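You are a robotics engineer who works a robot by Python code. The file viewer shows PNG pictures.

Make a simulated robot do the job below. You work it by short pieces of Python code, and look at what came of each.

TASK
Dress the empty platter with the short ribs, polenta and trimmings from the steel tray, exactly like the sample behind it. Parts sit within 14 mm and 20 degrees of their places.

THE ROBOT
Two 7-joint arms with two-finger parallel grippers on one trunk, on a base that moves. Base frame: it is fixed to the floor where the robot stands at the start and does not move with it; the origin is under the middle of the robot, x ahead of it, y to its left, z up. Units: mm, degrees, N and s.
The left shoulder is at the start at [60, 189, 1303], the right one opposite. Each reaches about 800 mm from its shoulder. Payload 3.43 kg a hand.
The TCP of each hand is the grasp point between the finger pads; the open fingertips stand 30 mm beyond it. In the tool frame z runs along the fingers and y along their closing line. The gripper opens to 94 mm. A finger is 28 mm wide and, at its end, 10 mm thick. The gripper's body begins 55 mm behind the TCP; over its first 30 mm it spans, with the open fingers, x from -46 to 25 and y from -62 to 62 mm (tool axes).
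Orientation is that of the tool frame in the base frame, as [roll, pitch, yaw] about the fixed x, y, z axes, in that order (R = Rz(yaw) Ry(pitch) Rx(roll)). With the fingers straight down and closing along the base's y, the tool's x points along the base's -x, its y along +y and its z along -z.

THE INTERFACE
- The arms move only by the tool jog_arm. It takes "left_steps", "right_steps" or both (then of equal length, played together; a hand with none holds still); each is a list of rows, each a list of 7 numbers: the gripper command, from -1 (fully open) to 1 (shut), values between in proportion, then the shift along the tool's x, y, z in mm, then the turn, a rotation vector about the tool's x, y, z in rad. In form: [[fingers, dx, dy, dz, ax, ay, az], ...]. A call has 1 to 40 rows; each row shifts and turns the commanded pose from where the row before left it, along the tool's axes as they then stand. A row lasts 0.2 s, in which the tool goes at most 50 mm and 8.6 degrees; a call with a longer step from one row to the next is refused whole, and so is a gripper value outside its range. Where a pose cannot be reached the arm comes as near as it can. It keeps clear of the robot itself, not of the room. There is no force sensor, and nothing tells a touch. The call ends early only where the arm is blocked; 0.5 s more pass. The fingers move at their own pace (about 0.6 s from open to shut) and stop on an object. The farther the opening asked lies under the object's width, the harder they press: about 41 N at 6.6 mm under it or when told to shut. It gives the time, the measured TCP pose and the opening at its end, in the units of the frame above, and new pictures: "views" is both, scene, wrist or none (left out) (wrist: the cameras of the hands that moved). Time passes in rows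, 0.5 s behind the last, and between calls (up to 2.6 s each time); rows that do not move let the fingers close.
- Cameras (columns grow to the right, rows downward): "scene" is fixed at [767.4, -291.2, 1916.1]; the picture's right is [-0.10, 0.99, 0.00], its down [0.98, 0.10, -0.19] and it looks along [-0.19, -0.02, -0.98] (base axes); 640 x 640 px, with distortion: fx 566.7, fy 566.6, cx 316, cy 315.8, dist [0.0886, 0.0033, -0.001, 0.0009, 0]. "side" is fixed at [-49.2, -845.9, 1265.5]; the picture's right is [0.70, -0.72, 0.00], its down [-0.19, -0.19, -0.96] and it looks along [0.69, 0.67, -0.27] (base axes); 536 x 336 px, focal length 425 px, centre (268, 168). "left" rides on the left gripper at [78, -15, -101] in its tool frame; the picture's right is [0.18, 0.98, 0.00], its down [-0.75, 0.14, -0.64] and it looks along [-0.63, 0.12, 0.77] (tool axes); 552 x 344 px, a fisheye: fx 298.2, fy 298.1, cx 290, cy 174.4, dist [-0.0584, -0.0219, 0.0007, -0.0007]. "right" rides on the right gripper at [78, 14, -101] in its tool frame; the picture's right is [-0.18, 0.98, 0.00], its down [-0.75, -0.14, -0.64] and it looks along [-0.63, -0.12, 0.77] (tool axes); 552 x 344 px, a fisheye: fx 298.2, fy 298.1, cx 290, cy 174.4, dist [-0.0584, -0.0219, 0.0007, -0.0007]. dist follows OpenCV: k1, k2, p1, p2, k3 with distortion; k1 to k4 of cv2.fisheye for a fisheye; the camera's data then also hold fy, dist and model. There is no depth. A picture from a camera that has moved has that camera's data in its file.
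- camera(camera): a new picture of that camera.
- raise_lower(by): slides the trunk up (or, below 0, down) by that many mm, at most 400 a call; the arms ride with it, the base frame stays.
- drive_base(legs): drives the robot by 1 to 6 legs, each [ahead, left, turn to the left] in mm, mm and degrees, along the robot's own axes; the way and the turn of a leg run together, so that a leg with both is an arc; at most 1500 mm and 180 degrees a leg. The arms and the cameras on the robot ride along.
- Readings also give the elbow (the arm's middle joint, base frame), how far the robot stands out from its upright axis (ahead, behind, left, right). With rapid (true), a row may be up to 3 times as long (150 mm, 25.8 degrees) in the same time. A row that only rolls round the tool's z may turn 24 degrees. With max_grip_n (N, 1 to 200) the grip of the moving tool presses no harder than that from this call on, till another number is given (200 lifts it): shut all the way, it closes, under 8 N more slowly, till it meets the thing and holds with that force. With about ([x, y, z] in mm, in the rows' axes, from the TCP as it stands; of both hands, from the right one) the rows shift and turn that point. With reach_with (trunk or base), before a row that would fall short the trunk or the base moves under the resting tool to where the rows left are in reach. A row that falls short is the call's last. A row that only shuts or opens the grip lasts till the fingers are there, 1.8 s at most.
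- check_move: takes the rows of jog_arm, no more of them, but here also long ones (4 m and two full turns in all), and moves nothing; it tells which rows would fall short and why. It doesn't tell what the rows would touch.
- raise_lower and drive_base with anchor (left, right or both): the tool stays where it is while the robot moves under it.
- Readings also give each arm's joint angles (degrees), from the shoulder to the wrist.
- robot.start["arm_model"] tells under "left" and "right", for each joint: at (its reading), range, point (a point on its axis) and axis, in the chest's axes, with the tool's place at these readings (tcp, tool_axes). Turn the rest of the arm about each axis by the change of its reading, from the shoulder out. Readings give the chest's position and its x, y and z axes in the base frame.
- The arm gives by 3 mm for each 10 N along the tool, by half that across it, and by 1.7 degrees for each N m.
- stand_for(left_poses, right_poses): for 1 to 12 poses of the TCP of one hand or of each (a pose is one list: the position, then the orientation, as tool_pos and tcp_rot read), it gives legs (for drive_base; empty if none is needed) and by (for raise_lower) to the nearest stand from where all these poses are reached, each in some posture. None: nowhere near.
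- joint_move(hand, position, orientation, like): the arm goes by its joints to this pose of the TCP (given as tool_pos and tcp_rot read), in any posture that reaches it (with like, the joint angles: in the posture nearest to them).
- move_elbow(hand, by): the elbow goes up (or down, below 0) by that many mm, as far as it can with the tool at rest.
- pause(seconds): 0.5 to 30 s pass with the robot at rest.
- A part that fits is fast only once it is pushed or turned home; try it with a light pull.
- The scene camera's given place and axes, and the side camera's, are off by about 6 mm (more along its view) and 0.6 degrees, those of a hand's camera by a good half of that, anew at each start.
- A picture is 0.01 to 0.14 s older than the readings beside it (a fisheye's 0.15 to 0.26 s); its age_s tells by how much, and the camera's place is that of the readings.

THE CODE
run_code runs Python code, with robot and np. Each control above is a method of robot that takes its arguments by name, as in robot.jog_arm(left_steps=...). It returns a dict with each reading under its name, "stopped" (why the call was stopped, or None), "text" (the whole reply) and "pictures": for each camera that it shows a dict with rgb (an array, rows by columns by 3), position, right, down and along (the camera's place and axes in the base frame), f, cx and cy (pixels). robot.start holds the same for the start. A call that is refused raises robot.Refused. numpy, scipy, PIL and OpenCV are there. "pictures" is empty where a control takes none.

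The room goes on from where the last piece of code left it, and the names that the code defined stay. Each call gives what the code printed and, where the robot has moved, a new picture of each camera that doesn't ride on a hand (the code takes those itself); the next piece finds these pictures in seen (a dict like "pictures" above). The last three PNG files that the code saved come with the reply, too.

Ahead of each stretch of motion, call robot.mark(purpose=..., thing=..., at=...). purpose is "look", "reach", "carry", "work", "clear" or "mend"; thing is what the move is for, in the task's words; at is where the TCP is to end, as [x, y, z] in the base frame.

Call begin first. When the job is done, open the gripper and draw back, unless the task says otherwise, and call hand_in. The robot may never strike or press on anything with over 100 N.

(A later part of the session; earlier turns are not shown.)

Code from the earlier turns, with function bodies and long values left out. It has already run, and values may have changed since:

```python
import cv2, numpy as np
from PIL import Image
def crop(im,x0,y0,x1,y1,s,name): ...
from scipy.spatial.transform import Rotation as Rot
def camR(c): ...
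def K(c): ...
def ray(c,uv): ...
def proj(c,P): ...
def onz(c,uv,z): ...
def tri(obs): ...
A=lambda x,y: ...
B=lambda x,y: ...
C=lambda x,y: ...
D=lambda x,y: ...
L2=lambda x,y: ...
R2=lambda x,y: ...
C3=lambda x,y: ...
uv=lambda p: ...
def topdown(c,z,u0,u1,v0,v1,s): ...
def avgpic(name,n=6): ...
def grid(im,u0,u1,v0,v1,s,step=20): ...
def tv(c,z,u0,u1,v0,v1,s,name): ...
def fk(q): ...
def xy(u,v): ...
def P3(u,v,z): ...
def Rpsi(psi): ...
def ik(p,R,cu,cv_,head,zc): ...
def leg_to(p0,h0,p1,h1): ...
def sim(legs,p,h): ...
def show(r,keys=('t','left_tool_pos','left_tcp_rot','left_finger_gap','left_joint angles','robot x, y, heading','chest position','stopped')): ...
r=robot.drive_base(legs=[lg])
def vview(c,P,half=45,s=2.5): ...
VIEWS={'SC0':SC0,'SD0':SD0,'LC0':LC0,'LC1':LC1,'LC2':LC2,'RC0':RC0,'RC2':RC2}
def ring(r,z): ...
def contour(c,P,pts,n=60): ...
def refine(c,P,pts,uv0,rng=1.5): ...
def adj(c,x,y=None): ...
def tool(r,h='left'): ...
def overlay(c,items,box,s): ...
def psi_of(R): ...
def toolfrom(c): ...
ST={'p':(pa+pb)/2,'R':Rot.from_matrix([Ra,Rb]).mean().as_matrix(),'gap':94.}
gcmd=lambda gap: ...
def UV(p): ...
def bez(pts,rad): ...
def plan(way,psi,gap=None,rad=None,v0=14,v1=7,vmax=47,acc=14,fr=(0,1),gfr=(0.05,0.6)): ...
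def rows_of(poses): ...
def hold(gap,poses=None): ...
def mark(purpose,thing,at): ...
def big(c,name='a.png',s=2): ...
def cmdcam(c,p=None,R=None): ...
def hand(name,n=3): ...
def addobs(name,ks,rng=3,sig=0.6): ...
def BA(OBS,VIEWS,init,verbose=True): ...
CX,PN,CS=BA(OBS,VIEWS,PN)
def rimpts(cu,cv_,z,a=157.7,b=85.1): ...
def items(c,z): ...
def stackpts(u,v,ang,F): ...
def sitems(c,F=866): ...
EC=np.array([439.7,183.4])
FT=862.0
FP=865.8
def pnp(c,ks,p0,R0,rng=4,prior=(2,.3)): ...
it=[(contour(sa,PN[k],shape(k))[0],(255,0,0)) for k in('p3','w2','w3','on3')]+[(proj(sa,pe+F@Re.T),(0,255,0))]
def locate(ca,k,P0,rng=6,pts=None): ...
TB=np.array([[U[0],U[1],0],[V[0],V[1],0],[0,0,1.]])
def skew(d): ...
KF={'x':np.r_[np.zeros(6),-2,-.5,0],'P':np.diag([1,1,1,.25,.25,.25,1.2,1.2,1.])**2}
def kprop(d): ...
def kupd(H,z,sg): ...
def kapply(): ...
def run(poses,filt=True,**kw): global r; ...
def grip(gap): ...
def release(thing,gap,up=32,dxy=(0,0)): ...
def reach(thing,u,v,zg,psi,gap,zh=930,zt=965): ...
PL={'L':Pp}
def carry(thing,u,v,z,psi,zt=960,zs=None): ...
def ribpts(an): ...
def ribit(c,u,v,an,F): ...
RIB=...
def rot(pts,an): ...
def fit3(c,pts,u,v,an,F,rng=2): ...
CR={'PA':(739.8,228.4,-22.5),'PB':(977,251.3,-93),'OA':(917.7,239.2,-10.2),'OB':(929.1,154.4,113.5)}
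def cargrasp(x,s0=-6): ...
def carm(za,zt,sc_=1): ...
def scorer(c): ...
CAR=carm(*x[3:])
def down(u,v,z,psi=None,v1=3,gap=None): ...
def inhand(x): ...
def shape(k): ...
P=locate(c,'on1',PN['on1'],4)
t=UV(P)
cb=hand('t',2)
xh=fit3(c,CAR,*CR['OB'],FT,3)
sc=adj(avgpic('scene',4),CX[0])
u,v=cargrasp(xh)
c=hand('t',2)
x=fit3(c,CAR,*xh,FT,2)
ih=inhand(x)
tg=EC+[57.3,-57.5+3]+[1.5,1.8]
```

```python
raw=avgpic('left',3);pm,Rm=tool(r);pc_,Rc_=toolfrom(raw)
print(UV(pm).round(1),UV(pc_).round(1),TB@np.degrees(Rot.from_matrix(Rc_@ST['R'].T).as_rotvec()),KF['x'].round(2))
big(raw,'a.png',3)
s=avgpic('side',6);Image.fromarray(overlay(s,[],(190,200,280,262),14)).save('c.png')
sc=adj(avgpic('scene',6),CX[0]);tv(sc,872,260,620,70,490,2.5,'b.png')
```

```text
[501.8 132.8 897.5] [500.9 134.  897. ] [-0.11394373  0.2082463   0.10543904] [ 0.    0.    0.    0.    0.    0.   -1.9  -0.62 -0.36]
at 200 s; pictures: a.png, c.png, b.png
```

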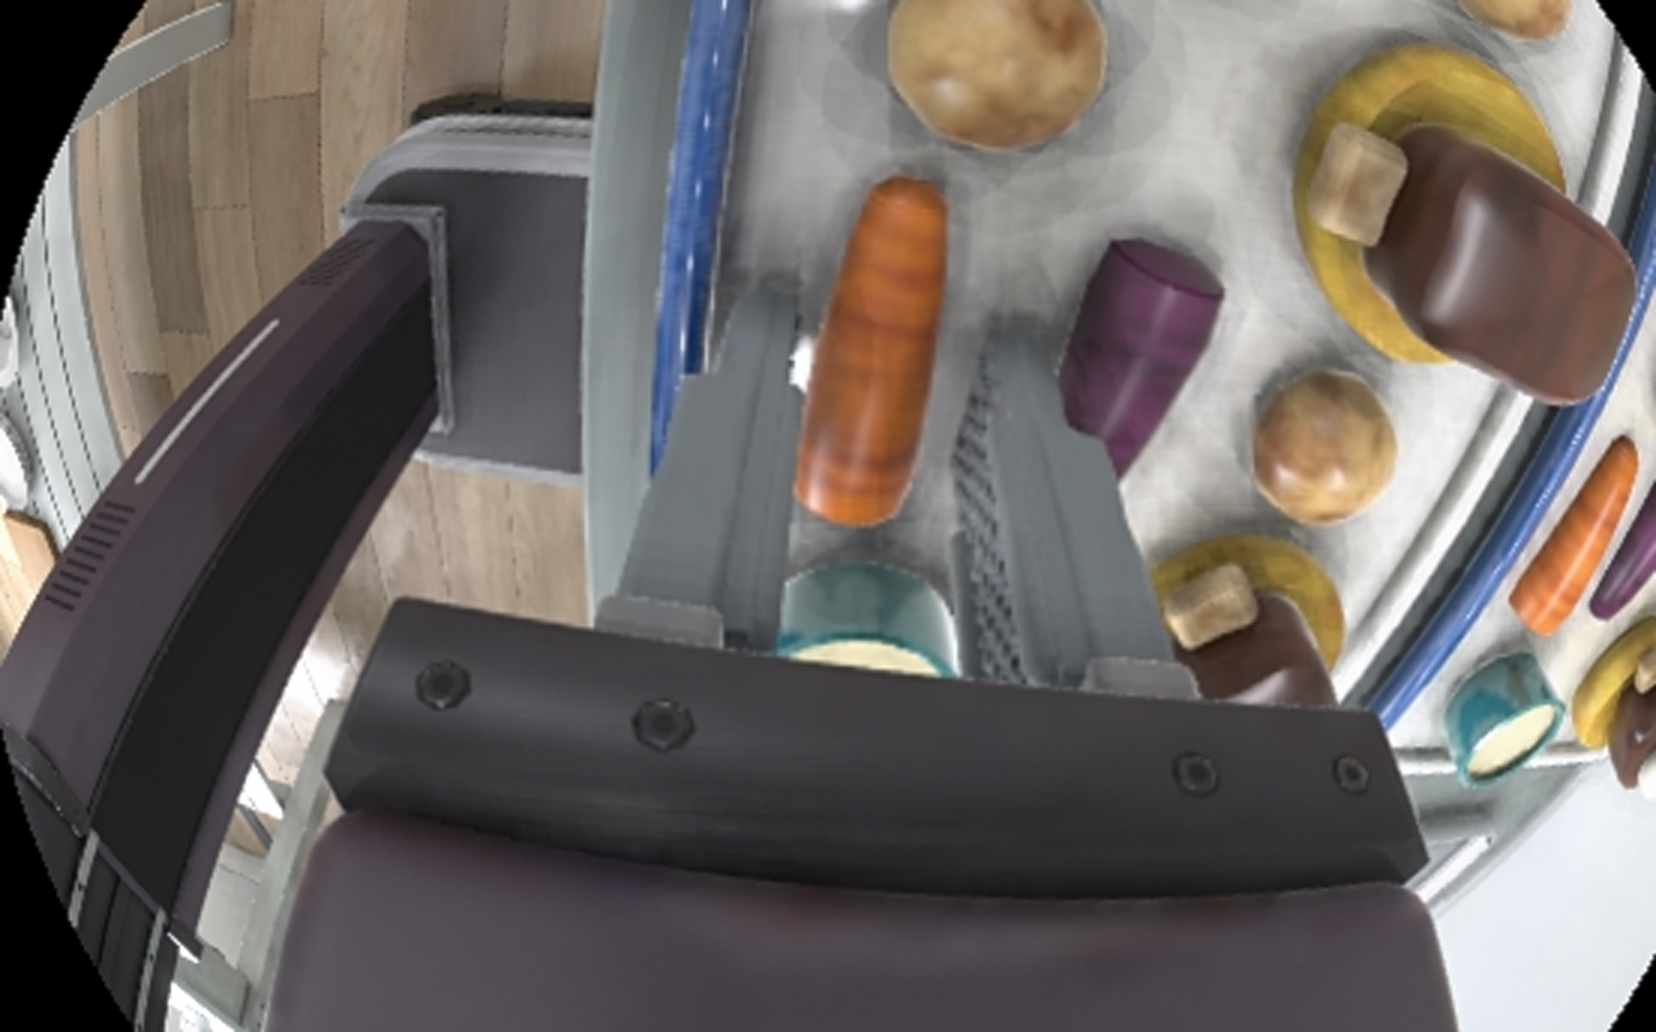

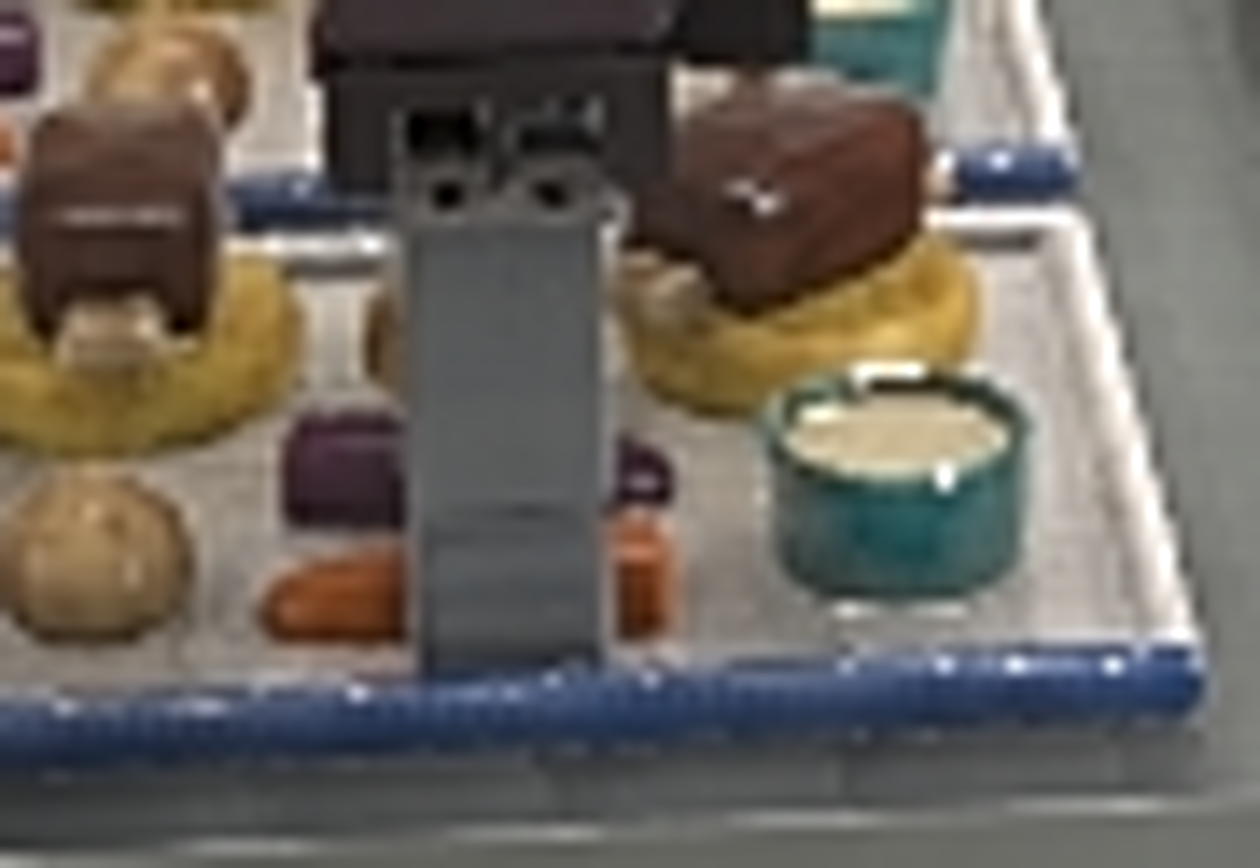

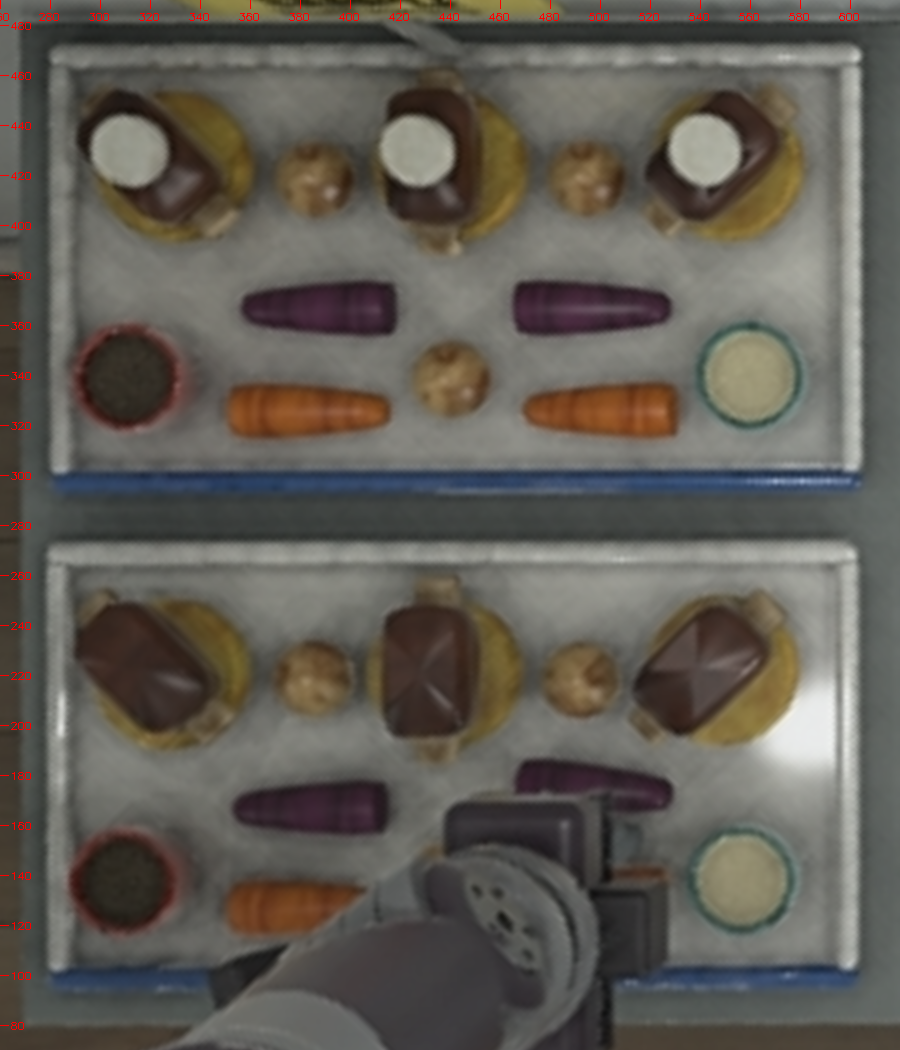

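```python
ST['p']=(pm+pc_)/2-TB.T@KF['x'][6:];ST['R']=Rot.from_rotvec(np.radians(TB.T@np.array([-.05,.22,.1]))).as_matrix()@ST['R'];ST['psi']=psi_of(ST['R']);ST['gap']=28
KF['P'][:6,:]=0;KF['P'][:,:6]=0;KF['P'][:6,:6]=np.diag([1,1,1,.15,.15,.15])**2
a=UV(ST['p']);print(a,ST['psi'])
mark('clear','orange carrot',(a[0],a[1],935))
run(plan([(a[0],a[1],935)],0,v0=14,v1=16))
c=hand('LC26',3)
xo=fit3(c,CAR,497.5,133,180,FP,3);xp=fit3(c,CAR,498,175,-4,FP,3);print(xo.round(1),xp.round(1))
Image.fromarray(overlay(c,[(contour(c,P3(x_[0],x_[1],FP),rot(CAR,x_[2]))[0],(255,0,0)) for x_ in(xo,xp)]+[(proj(c,rimpts(440.1,183.3,867.5,158.4,85.4)),(255,0,0))],(100,0,552,260),3)).save('a.png')
```

```text
[503.2640502  134.02849224 897.60157385] 0.10156857549361575
n=3 t=201.3 cmd [503.3 134.  935. ] 0.0 err [-1.  -1.3 -0.9] [-0.   0.4  0.1] gap 27.5 stopped None
[496.5 131.8 180.5] [498.8 173.9  -2.7]
at 201 s; pictures: scene, side, a.png
```

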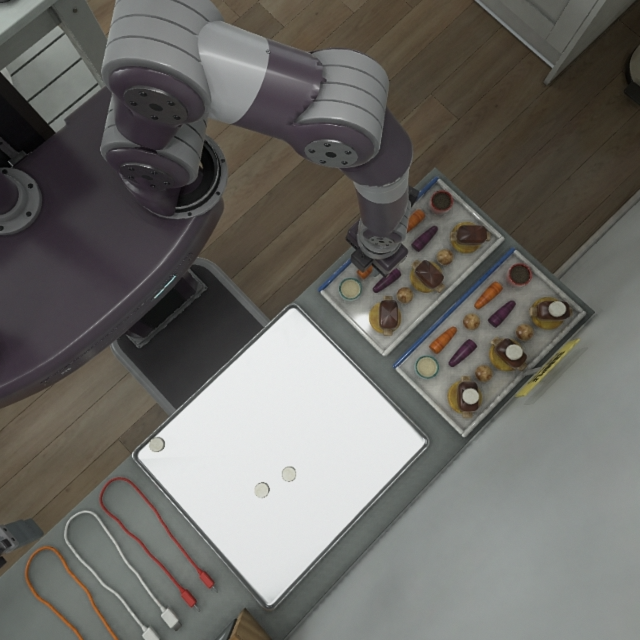

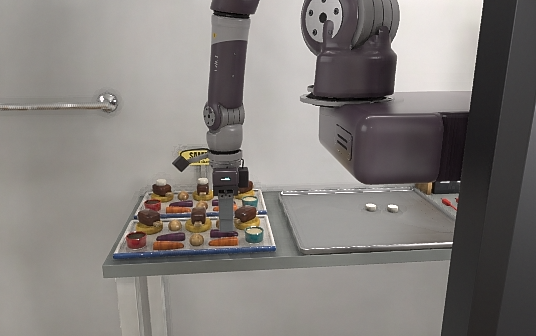

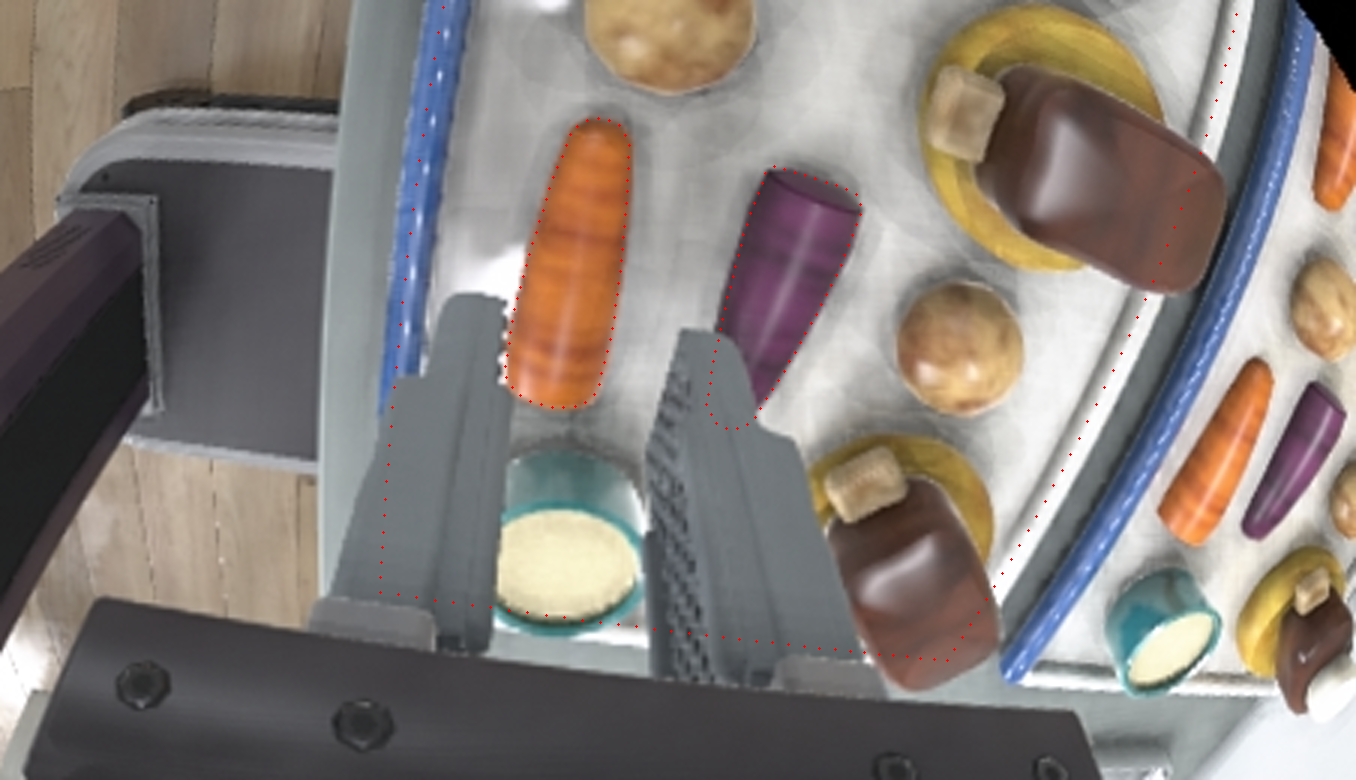

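```python
t=UV(PN['w2']);reach('white round',t[0],t[1],894,0,44,zh=928,zt=972)
c=hand('LC27',3);P=locate(c,'w2',PN['w2'],4)
ca,pe,Re=pnp(VIEWS['LC27'],['w2','w3'],ST['p'],ST['R'],3)
Image.fromarray(overlay(c,[(contour(c,P,shape('w'))[0],(255,0,0))]+[(contour(c,PN[k],shape(k))[0],(255,0,0)) for k in('w1','w3')],(0,0,552,260),3)).save('a.png')
sc=adj(avgpic('scene',6),CX[0]);tv(sc,872,260,620,70,490,2.5,'b.png')
print(fit3(sc,CAR,497,131,180,FP).round(1),fit3(sc,CAR,498,174,-3,FP).round(1))
RP={};it=[]
for k,(u,v,an) in {'L':(329,223,135),'M':(439.5,222.5,90),'R':(546,223,45)}.items():
    RP[k]=fit3(sc,RIB,u,v,an,881,2);print(k,RP[k].round(1));it+=ribit(sc,*RP[k],881)
Image.fromarray(overlay(sc,it,(355,205,505,350),8)).save('c.png')
```

```text
n=13 t=204.2 cmd [870.6 300.6 928. ] 0.0 err [-0.7 -3.1  1.6] [-0.2 -0.   0.2] gap 44.1 stopped None
w2 [869.4 300.5 867.9] [ 0.    0.   -0.05]
w2 [ 0.23 -1.76 -0.05]; w3 [ 2.59 -6.01 -0.15]; 
pose [870.1 299.6 933.8] [-0.92 -0.07  5.34 -0.08 -0.03 -0.06] [ 0.8 -1.2 -1.3  2.6]
[494.6 131.8 180.1] [497.9 174.   -3.8]
L [328.7 224.9 135.4]
M [439.6 222.7  89.4]
R [545.8 223.8  44.3]
at 204 s; pictures: scene, side, a.png, b.png, c.png
```

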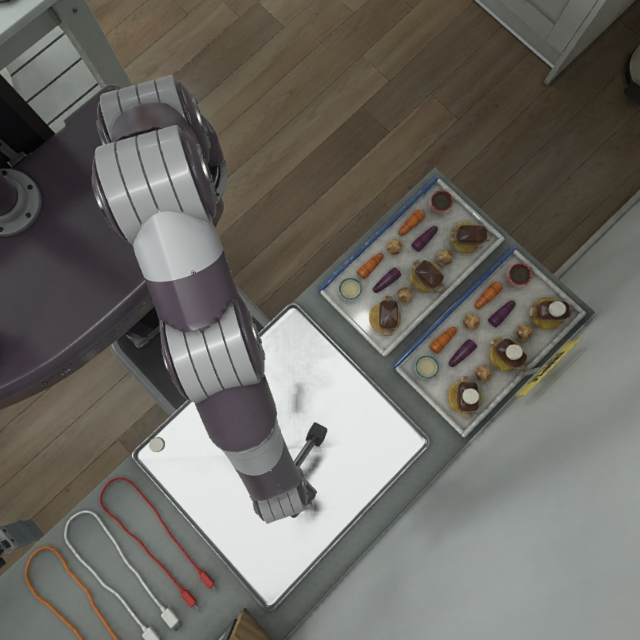

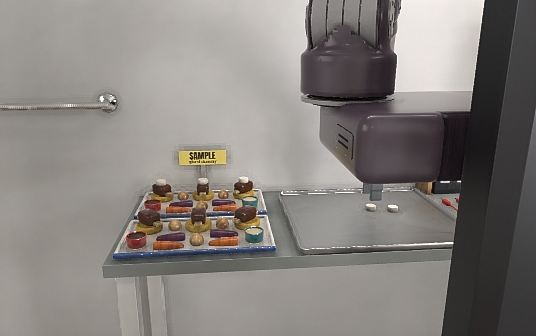

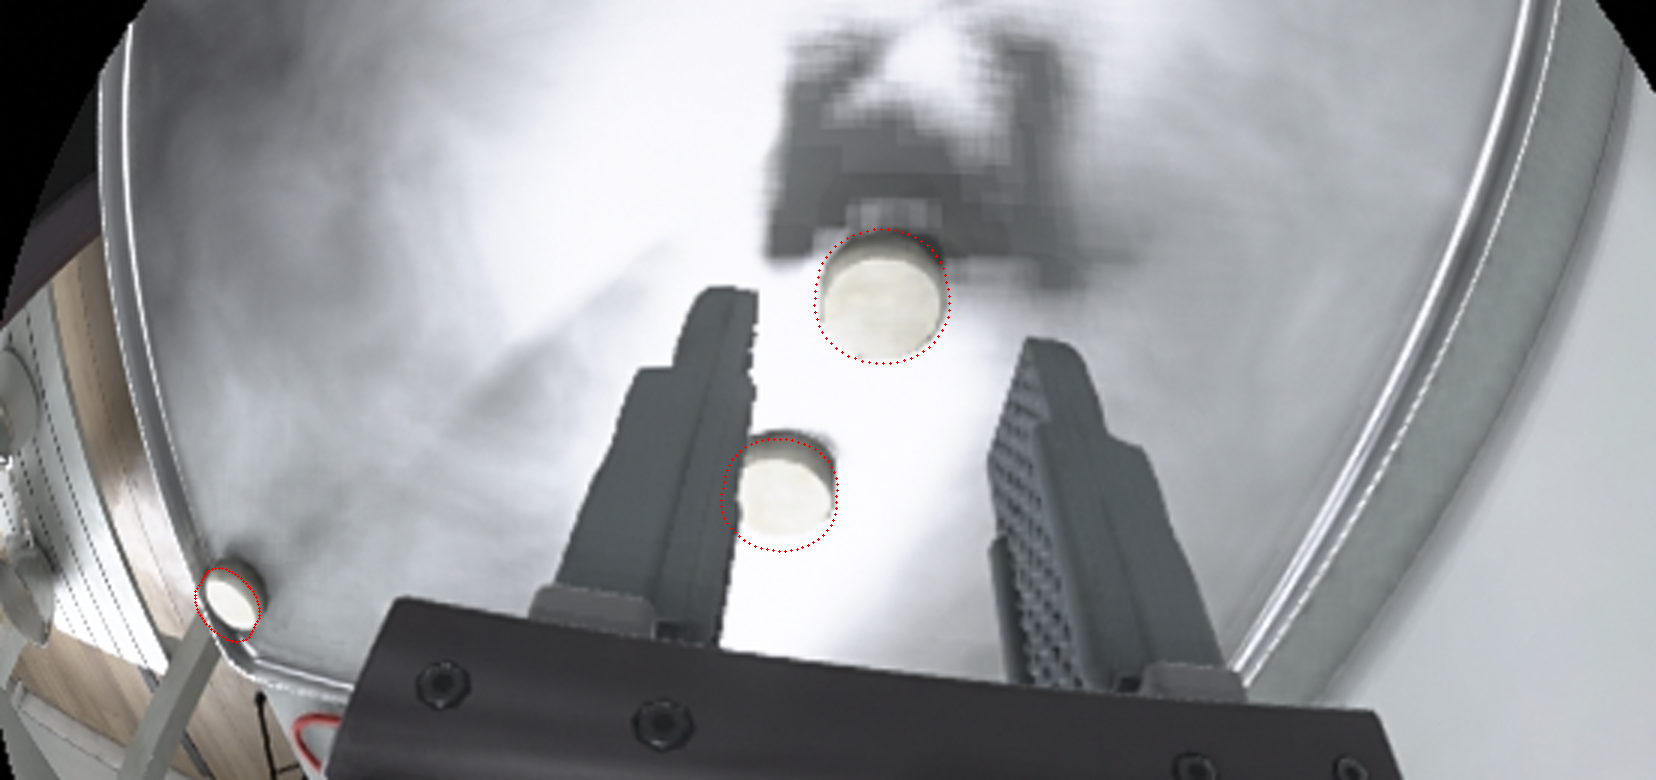

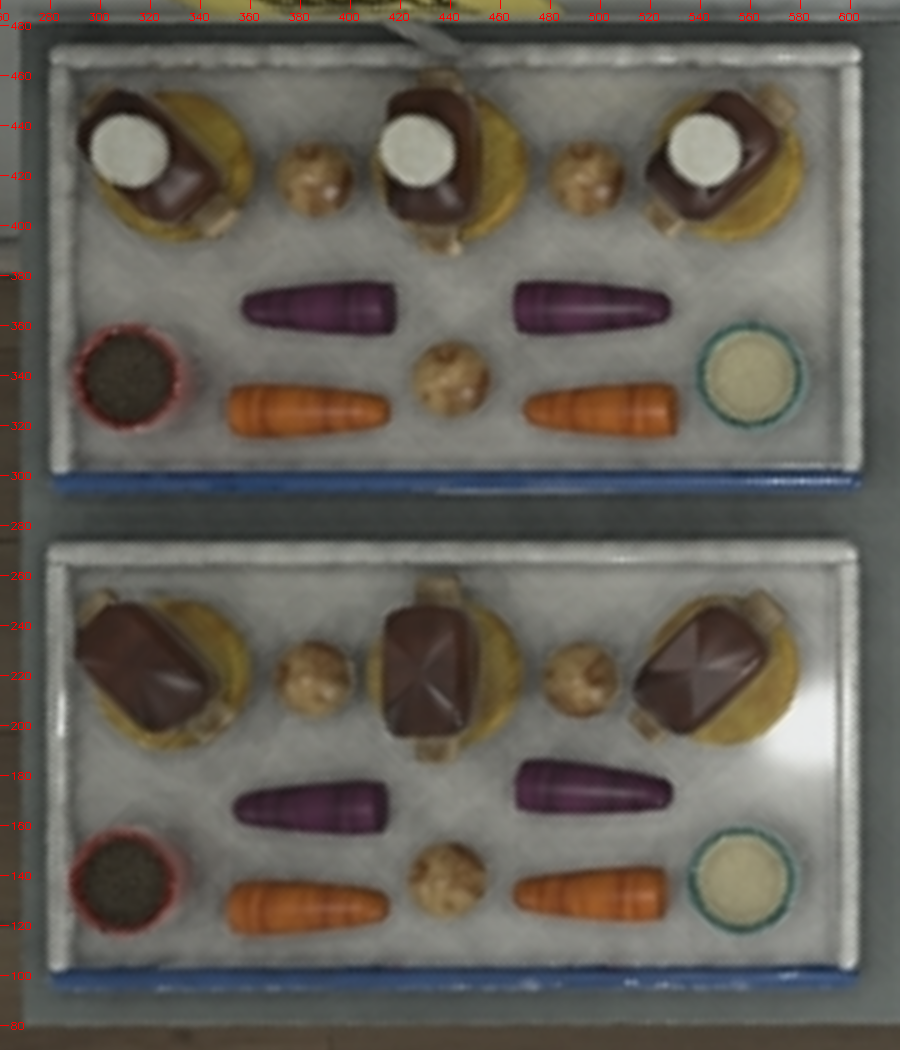

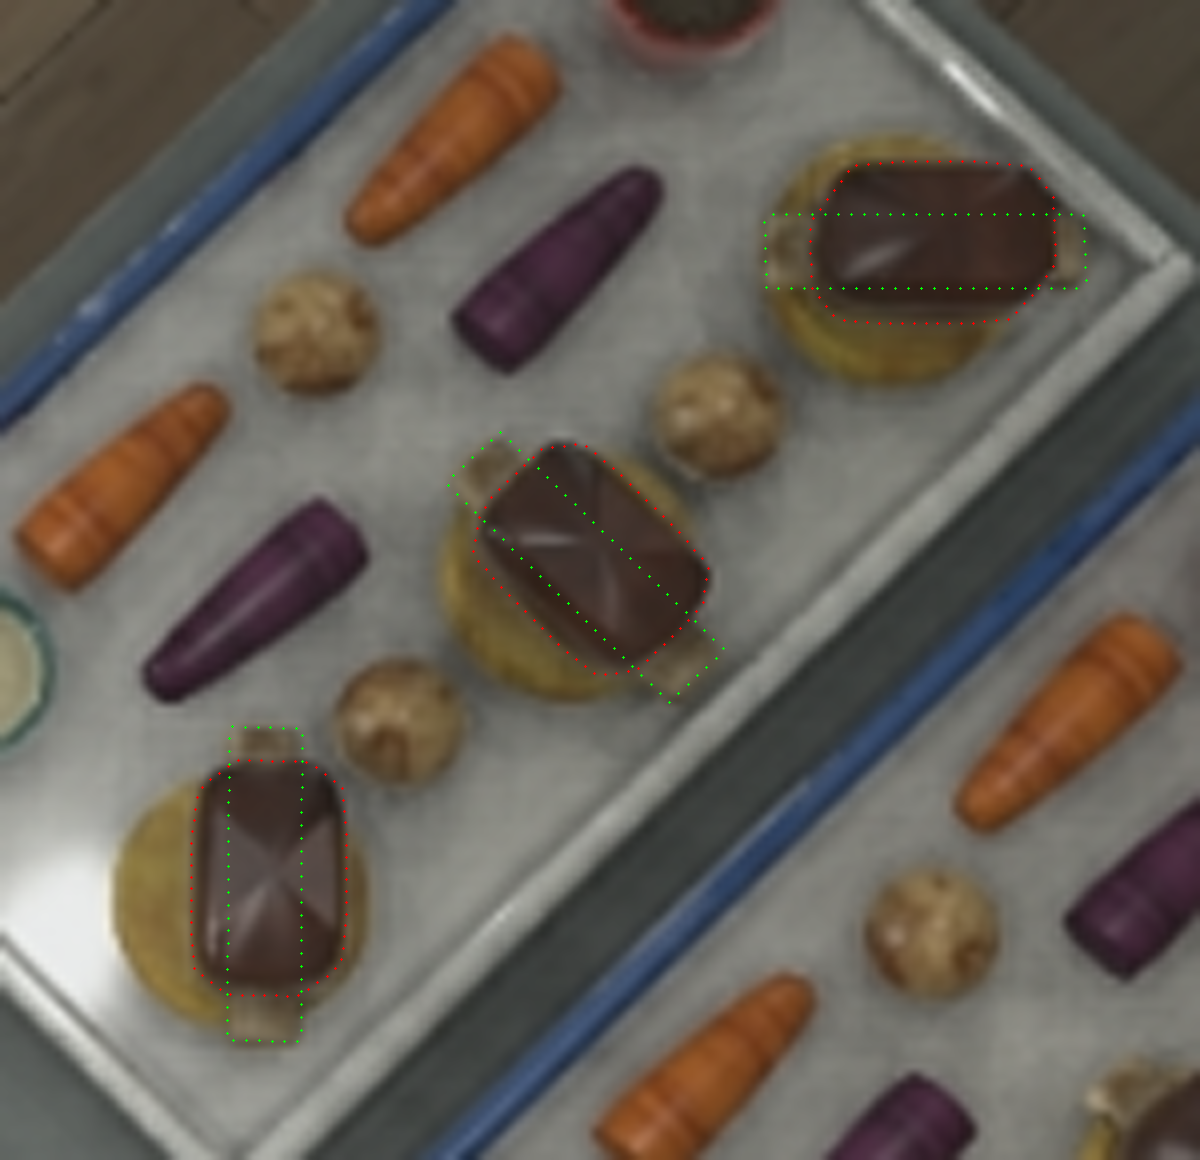

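```python
s=avgpic('side',8);sa=adj(s,CX[1]);raw=robot.camera(camera='left')['pictures']['left']
print(UV(ST['p']).round(1),UV(tool(r)[0]).round(1),UV(toolfrom(raw)[0]).round(1))
it=[]
for dz,col in((0,(255,0,0)),(3,(0,255,0))):
    F=np.array([[x,y,30-dz] for x in np.linspace(-14,14,12) for y in(-31,22)]);it.append((proj(sa,ST['p']+F@ST['R'].T),col))
it+=[(contour(sa,PN[k],shape(k),30)[0],(0,0,255)) for k in('w2','w3')]
Image.fromarray(overlay(sa,it,(350,178,405,218),24)).save('a.png')
Image.fromarray(np.vstack([grid(topdown(c_,872,820,1070,70,460,2),820,1070,70,460,2) for c_ in(c,CS['SC0'])]).reshape(2,780,500,3).transpose(1,0,2,3).reshape(780,1000,3)).save('b.png')
```

```text
[870.8 300.2 928.4] [869.9 297.5 929.6] [869.4 298.2 928.5]
at 204 s; pictures: a.png, b.png
```

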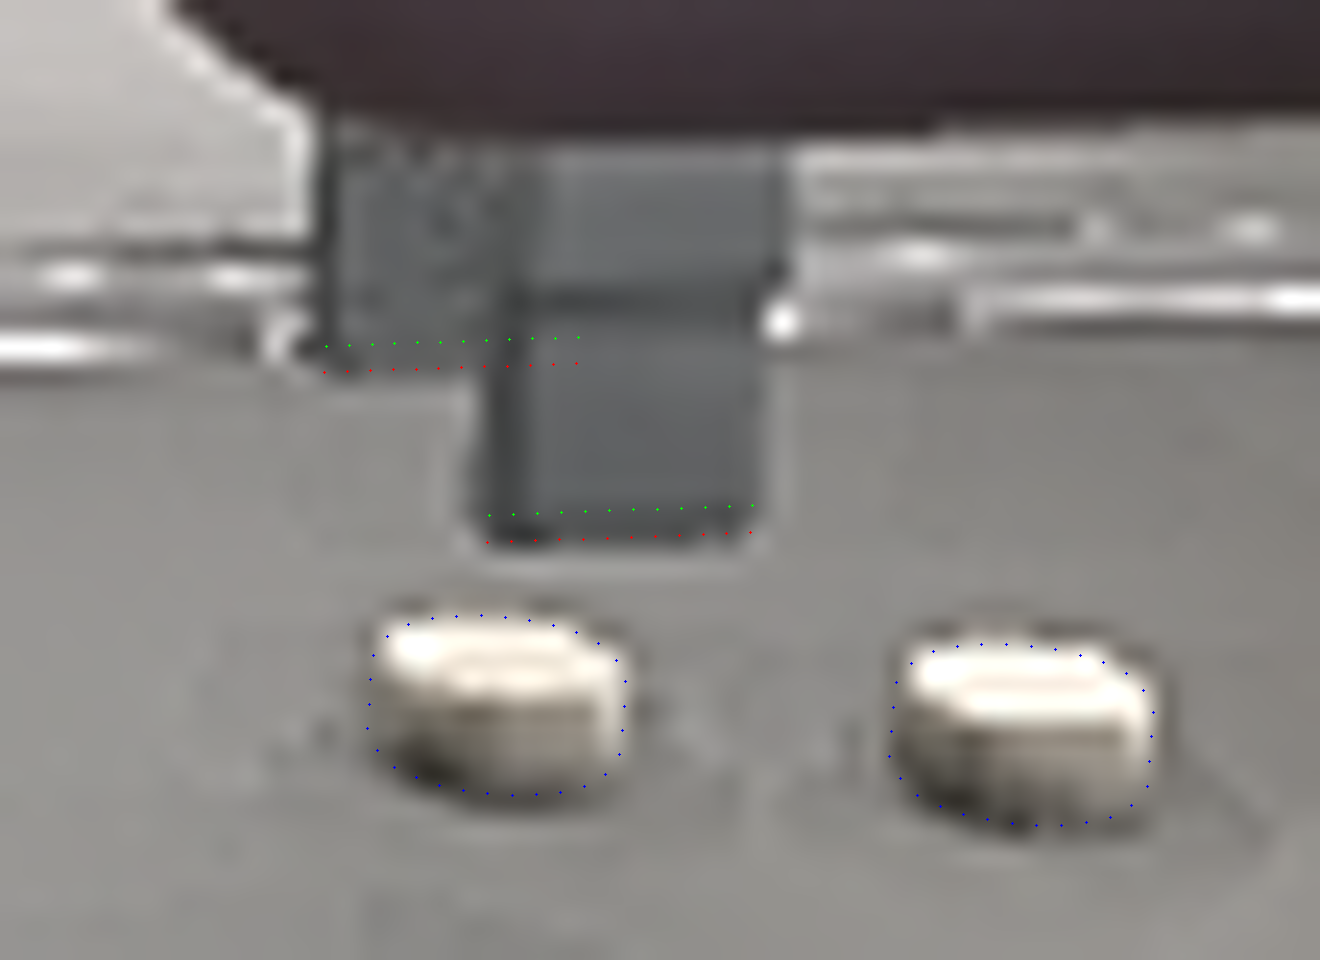

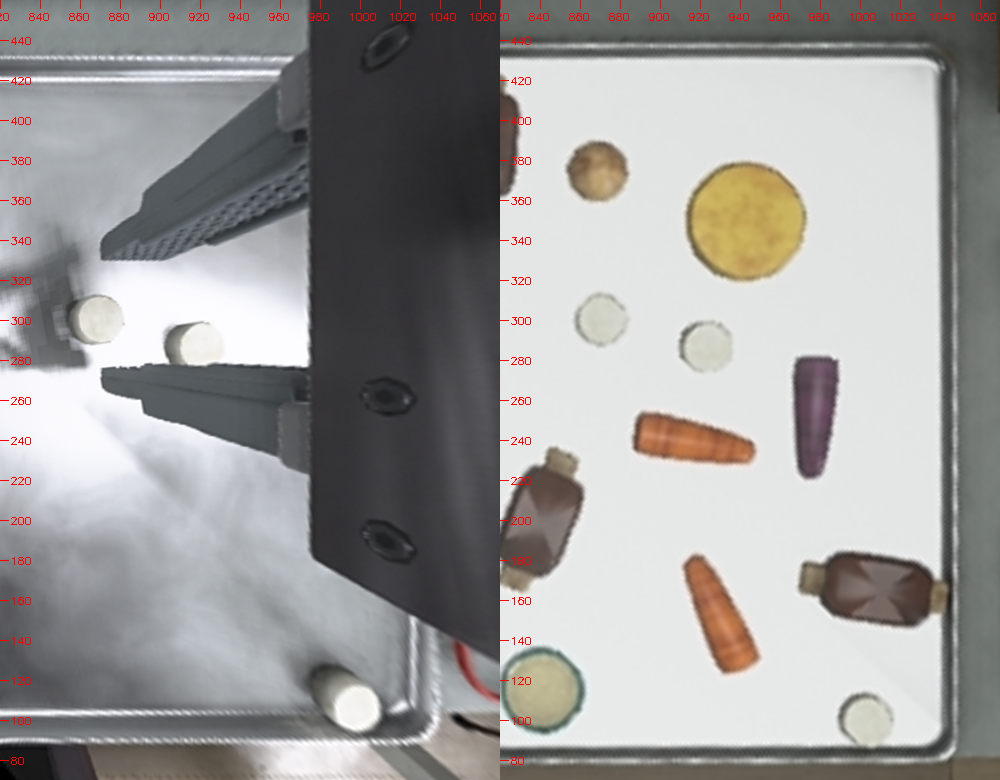

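```python
c=hand('LC28',3);print(c['age_s']);P=locate(c,'w2',PN['w2'],3)
ca,pe,Re=pnp(VIEWS['LC28'],['w2','w1'],ST['p'],ST['R'],3)
Image.fromarray(overlay(c,[(contour(c,PN[k],shape(k))[0],(255,0,0)) for k in('w1','w2','w3')],(0,0,552,260),3)).save('a.png')
```

```text
0.178
w2 [869.4 300.5 867.9] [-0.02  0.01 -0.05]
w2 [ 0.24 -1.74 -0.05]; w1 [ 3.32 -3.94  0.01]; 
pose [869.7 300.1 933. ] [-0.85  0.59  4.58 -0.36  0.05  0.01] [ 0.2 -0.2 -0.6  0.6]
at 204 s; pictures: a.png
```

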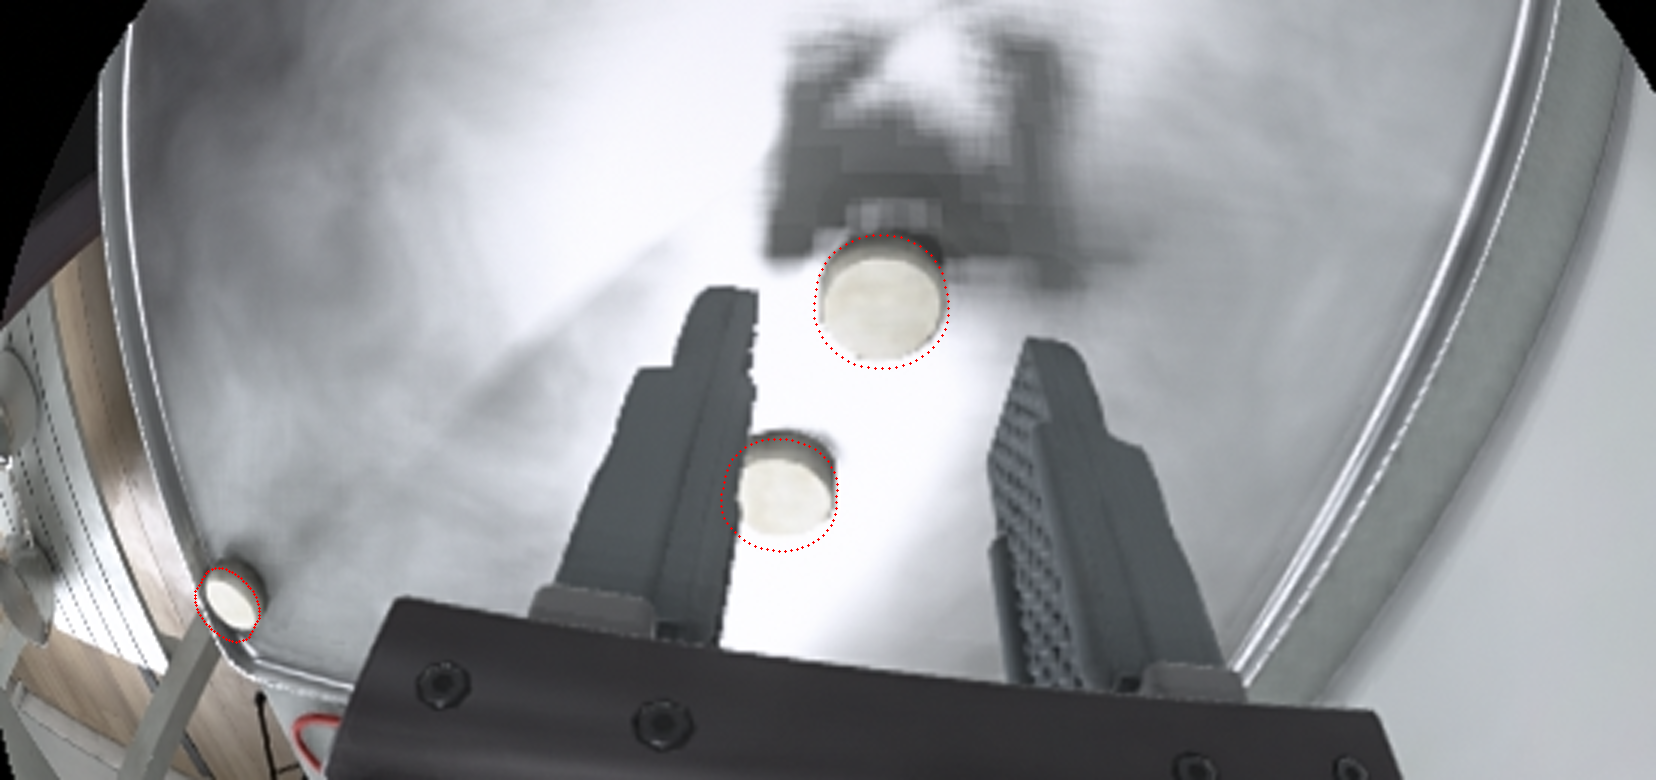

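```python
rr=robot.pause(seconds=0.5);print(UV(tool(rr)[0]).round(1))
c=hand('LC28',3);P=locate(c,'w2',PN['w2'],3)
ca,pe,Re=pnp(VIEWS['LC28'],['w2','w1'],ST['p'],ST['R'],3)
Image.fromarray(overlay(c,[(contour(c,PN[k],shape(k))[0],(255,0,0)) for k in('w1','w2','w3')],(0,0,552,260),3)).save('a.png')
```

```text
[869.9 297.5 929.7]
w2 [871.3 302.2 867.9] [-0.07  0.01 -0.02]
w2 [ 2.47  1.43 -0.02]; w1 [ 2.45 -0.91  0.02]; 
pose [869.5 298.7 929.6] [-1.91 -0.35  1.2  -0.24  0.05  0.04] [-0.  -0.3 -0.3  0.4]
at 205 s; pictures: scene, side, a.png
```

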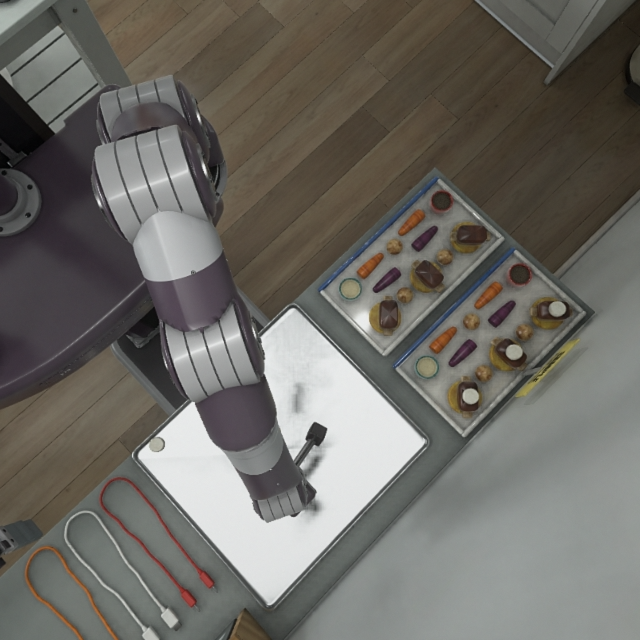

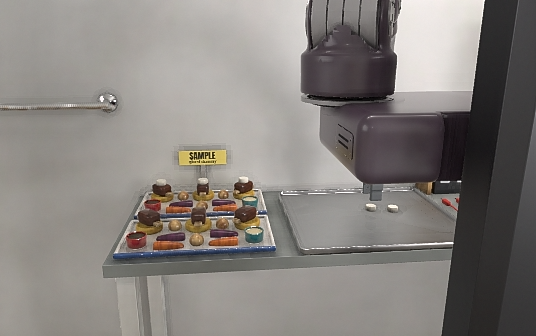

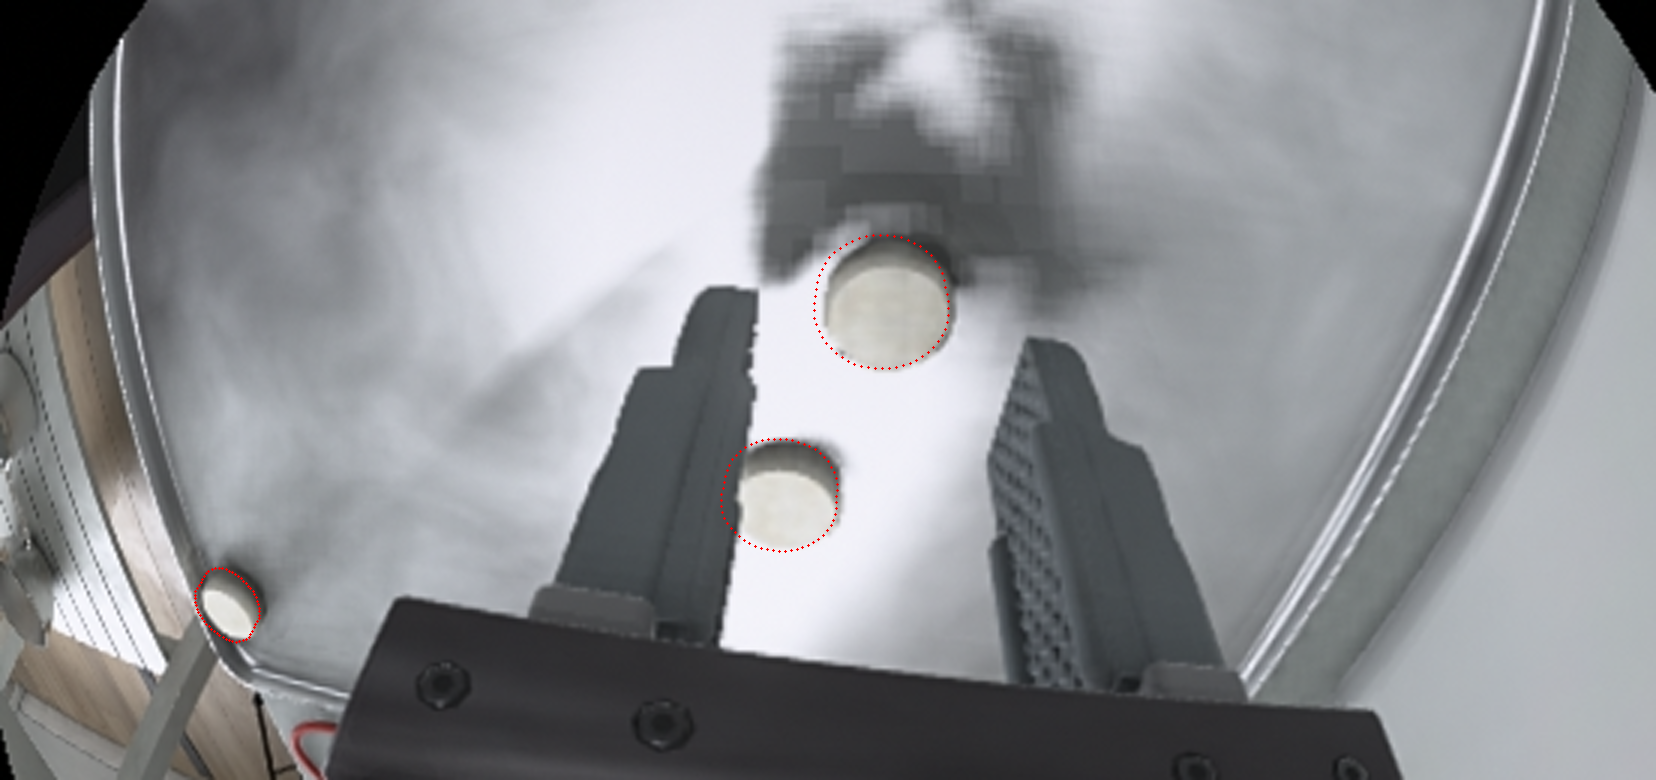

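```python
down(871.6,302.2,893.9)
grip(20);assert 23<r['left_finger_gap']<30
c=hand('t',2);P=locate(c,'w2',P3(871.6,302.2,867.9),2);ihw=UV(P)-UV(ST['p']);print(ihw.round(1))
tg=RP['L'][:2]+[.7,-.7]+[2,1.5]-ihw[:2]*[1,0]
a=UV(ST['p']);mark('carry','white round',(tg[0],tg[1],939.5))
run(plan([(a[0],a[1],985),(tg[0],tg[1],988),(tg[0],tg[1],951)],0,rad=[(65,60),(70,28)],v0=8,v1=3)+[])
robot.pause(seconds=0.5)
c=hand('LC29',3);s=avgpic('side',6);sa=adj(s,CX[1])
Pin=ST['p']+TB.T@ihw
Image.fromarray(overlay(sa,[(contour(sa,Pin,shape('w'),30)[0],(0,0,255))]+ribit(sa,*RP['L'],881),(125,185,180,240),18)).save('b.png')
Image.fromarray(overlay(c,ribit(c,*RP['L'],881)+ribit(c,*RP['M'],881)+[(proj(c,rimpts(440.1,183.3,867.5,158.4,85.4)),(255,0,0)),(contour(c,P3(*PL['L']),shape('p'))[0],(255,0,0))],(0,0,552,260),3)).save('a.png')
```

```text
n=4 t=205.9 cmd [871.6 302.2 893.9] 0.0 err [-2.2 -0.6  2.3] [-0.1 -0.1  0.2] gap 44.1 stopped None
n=2 t=207.8 cmd [871.6 302.2 893.6] 0.0 err [-2.  -0.3  2.6] [-0.1  0.  -0.2] gap 25.8 stopped None
w2 [872.  301.8 867.9] [-0.02  0.02 -0.04]
[  0.4  -0.4 -25.7]
n=18 t=212.6 cmd [330.9 225.7 951. ] 0.0 err [ 1.  -0.4  0.3] [-0.1  0.  -0.2] gap 25.8 stopped None
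at 213 s; pictures: scene, side, b.png, a.png
```

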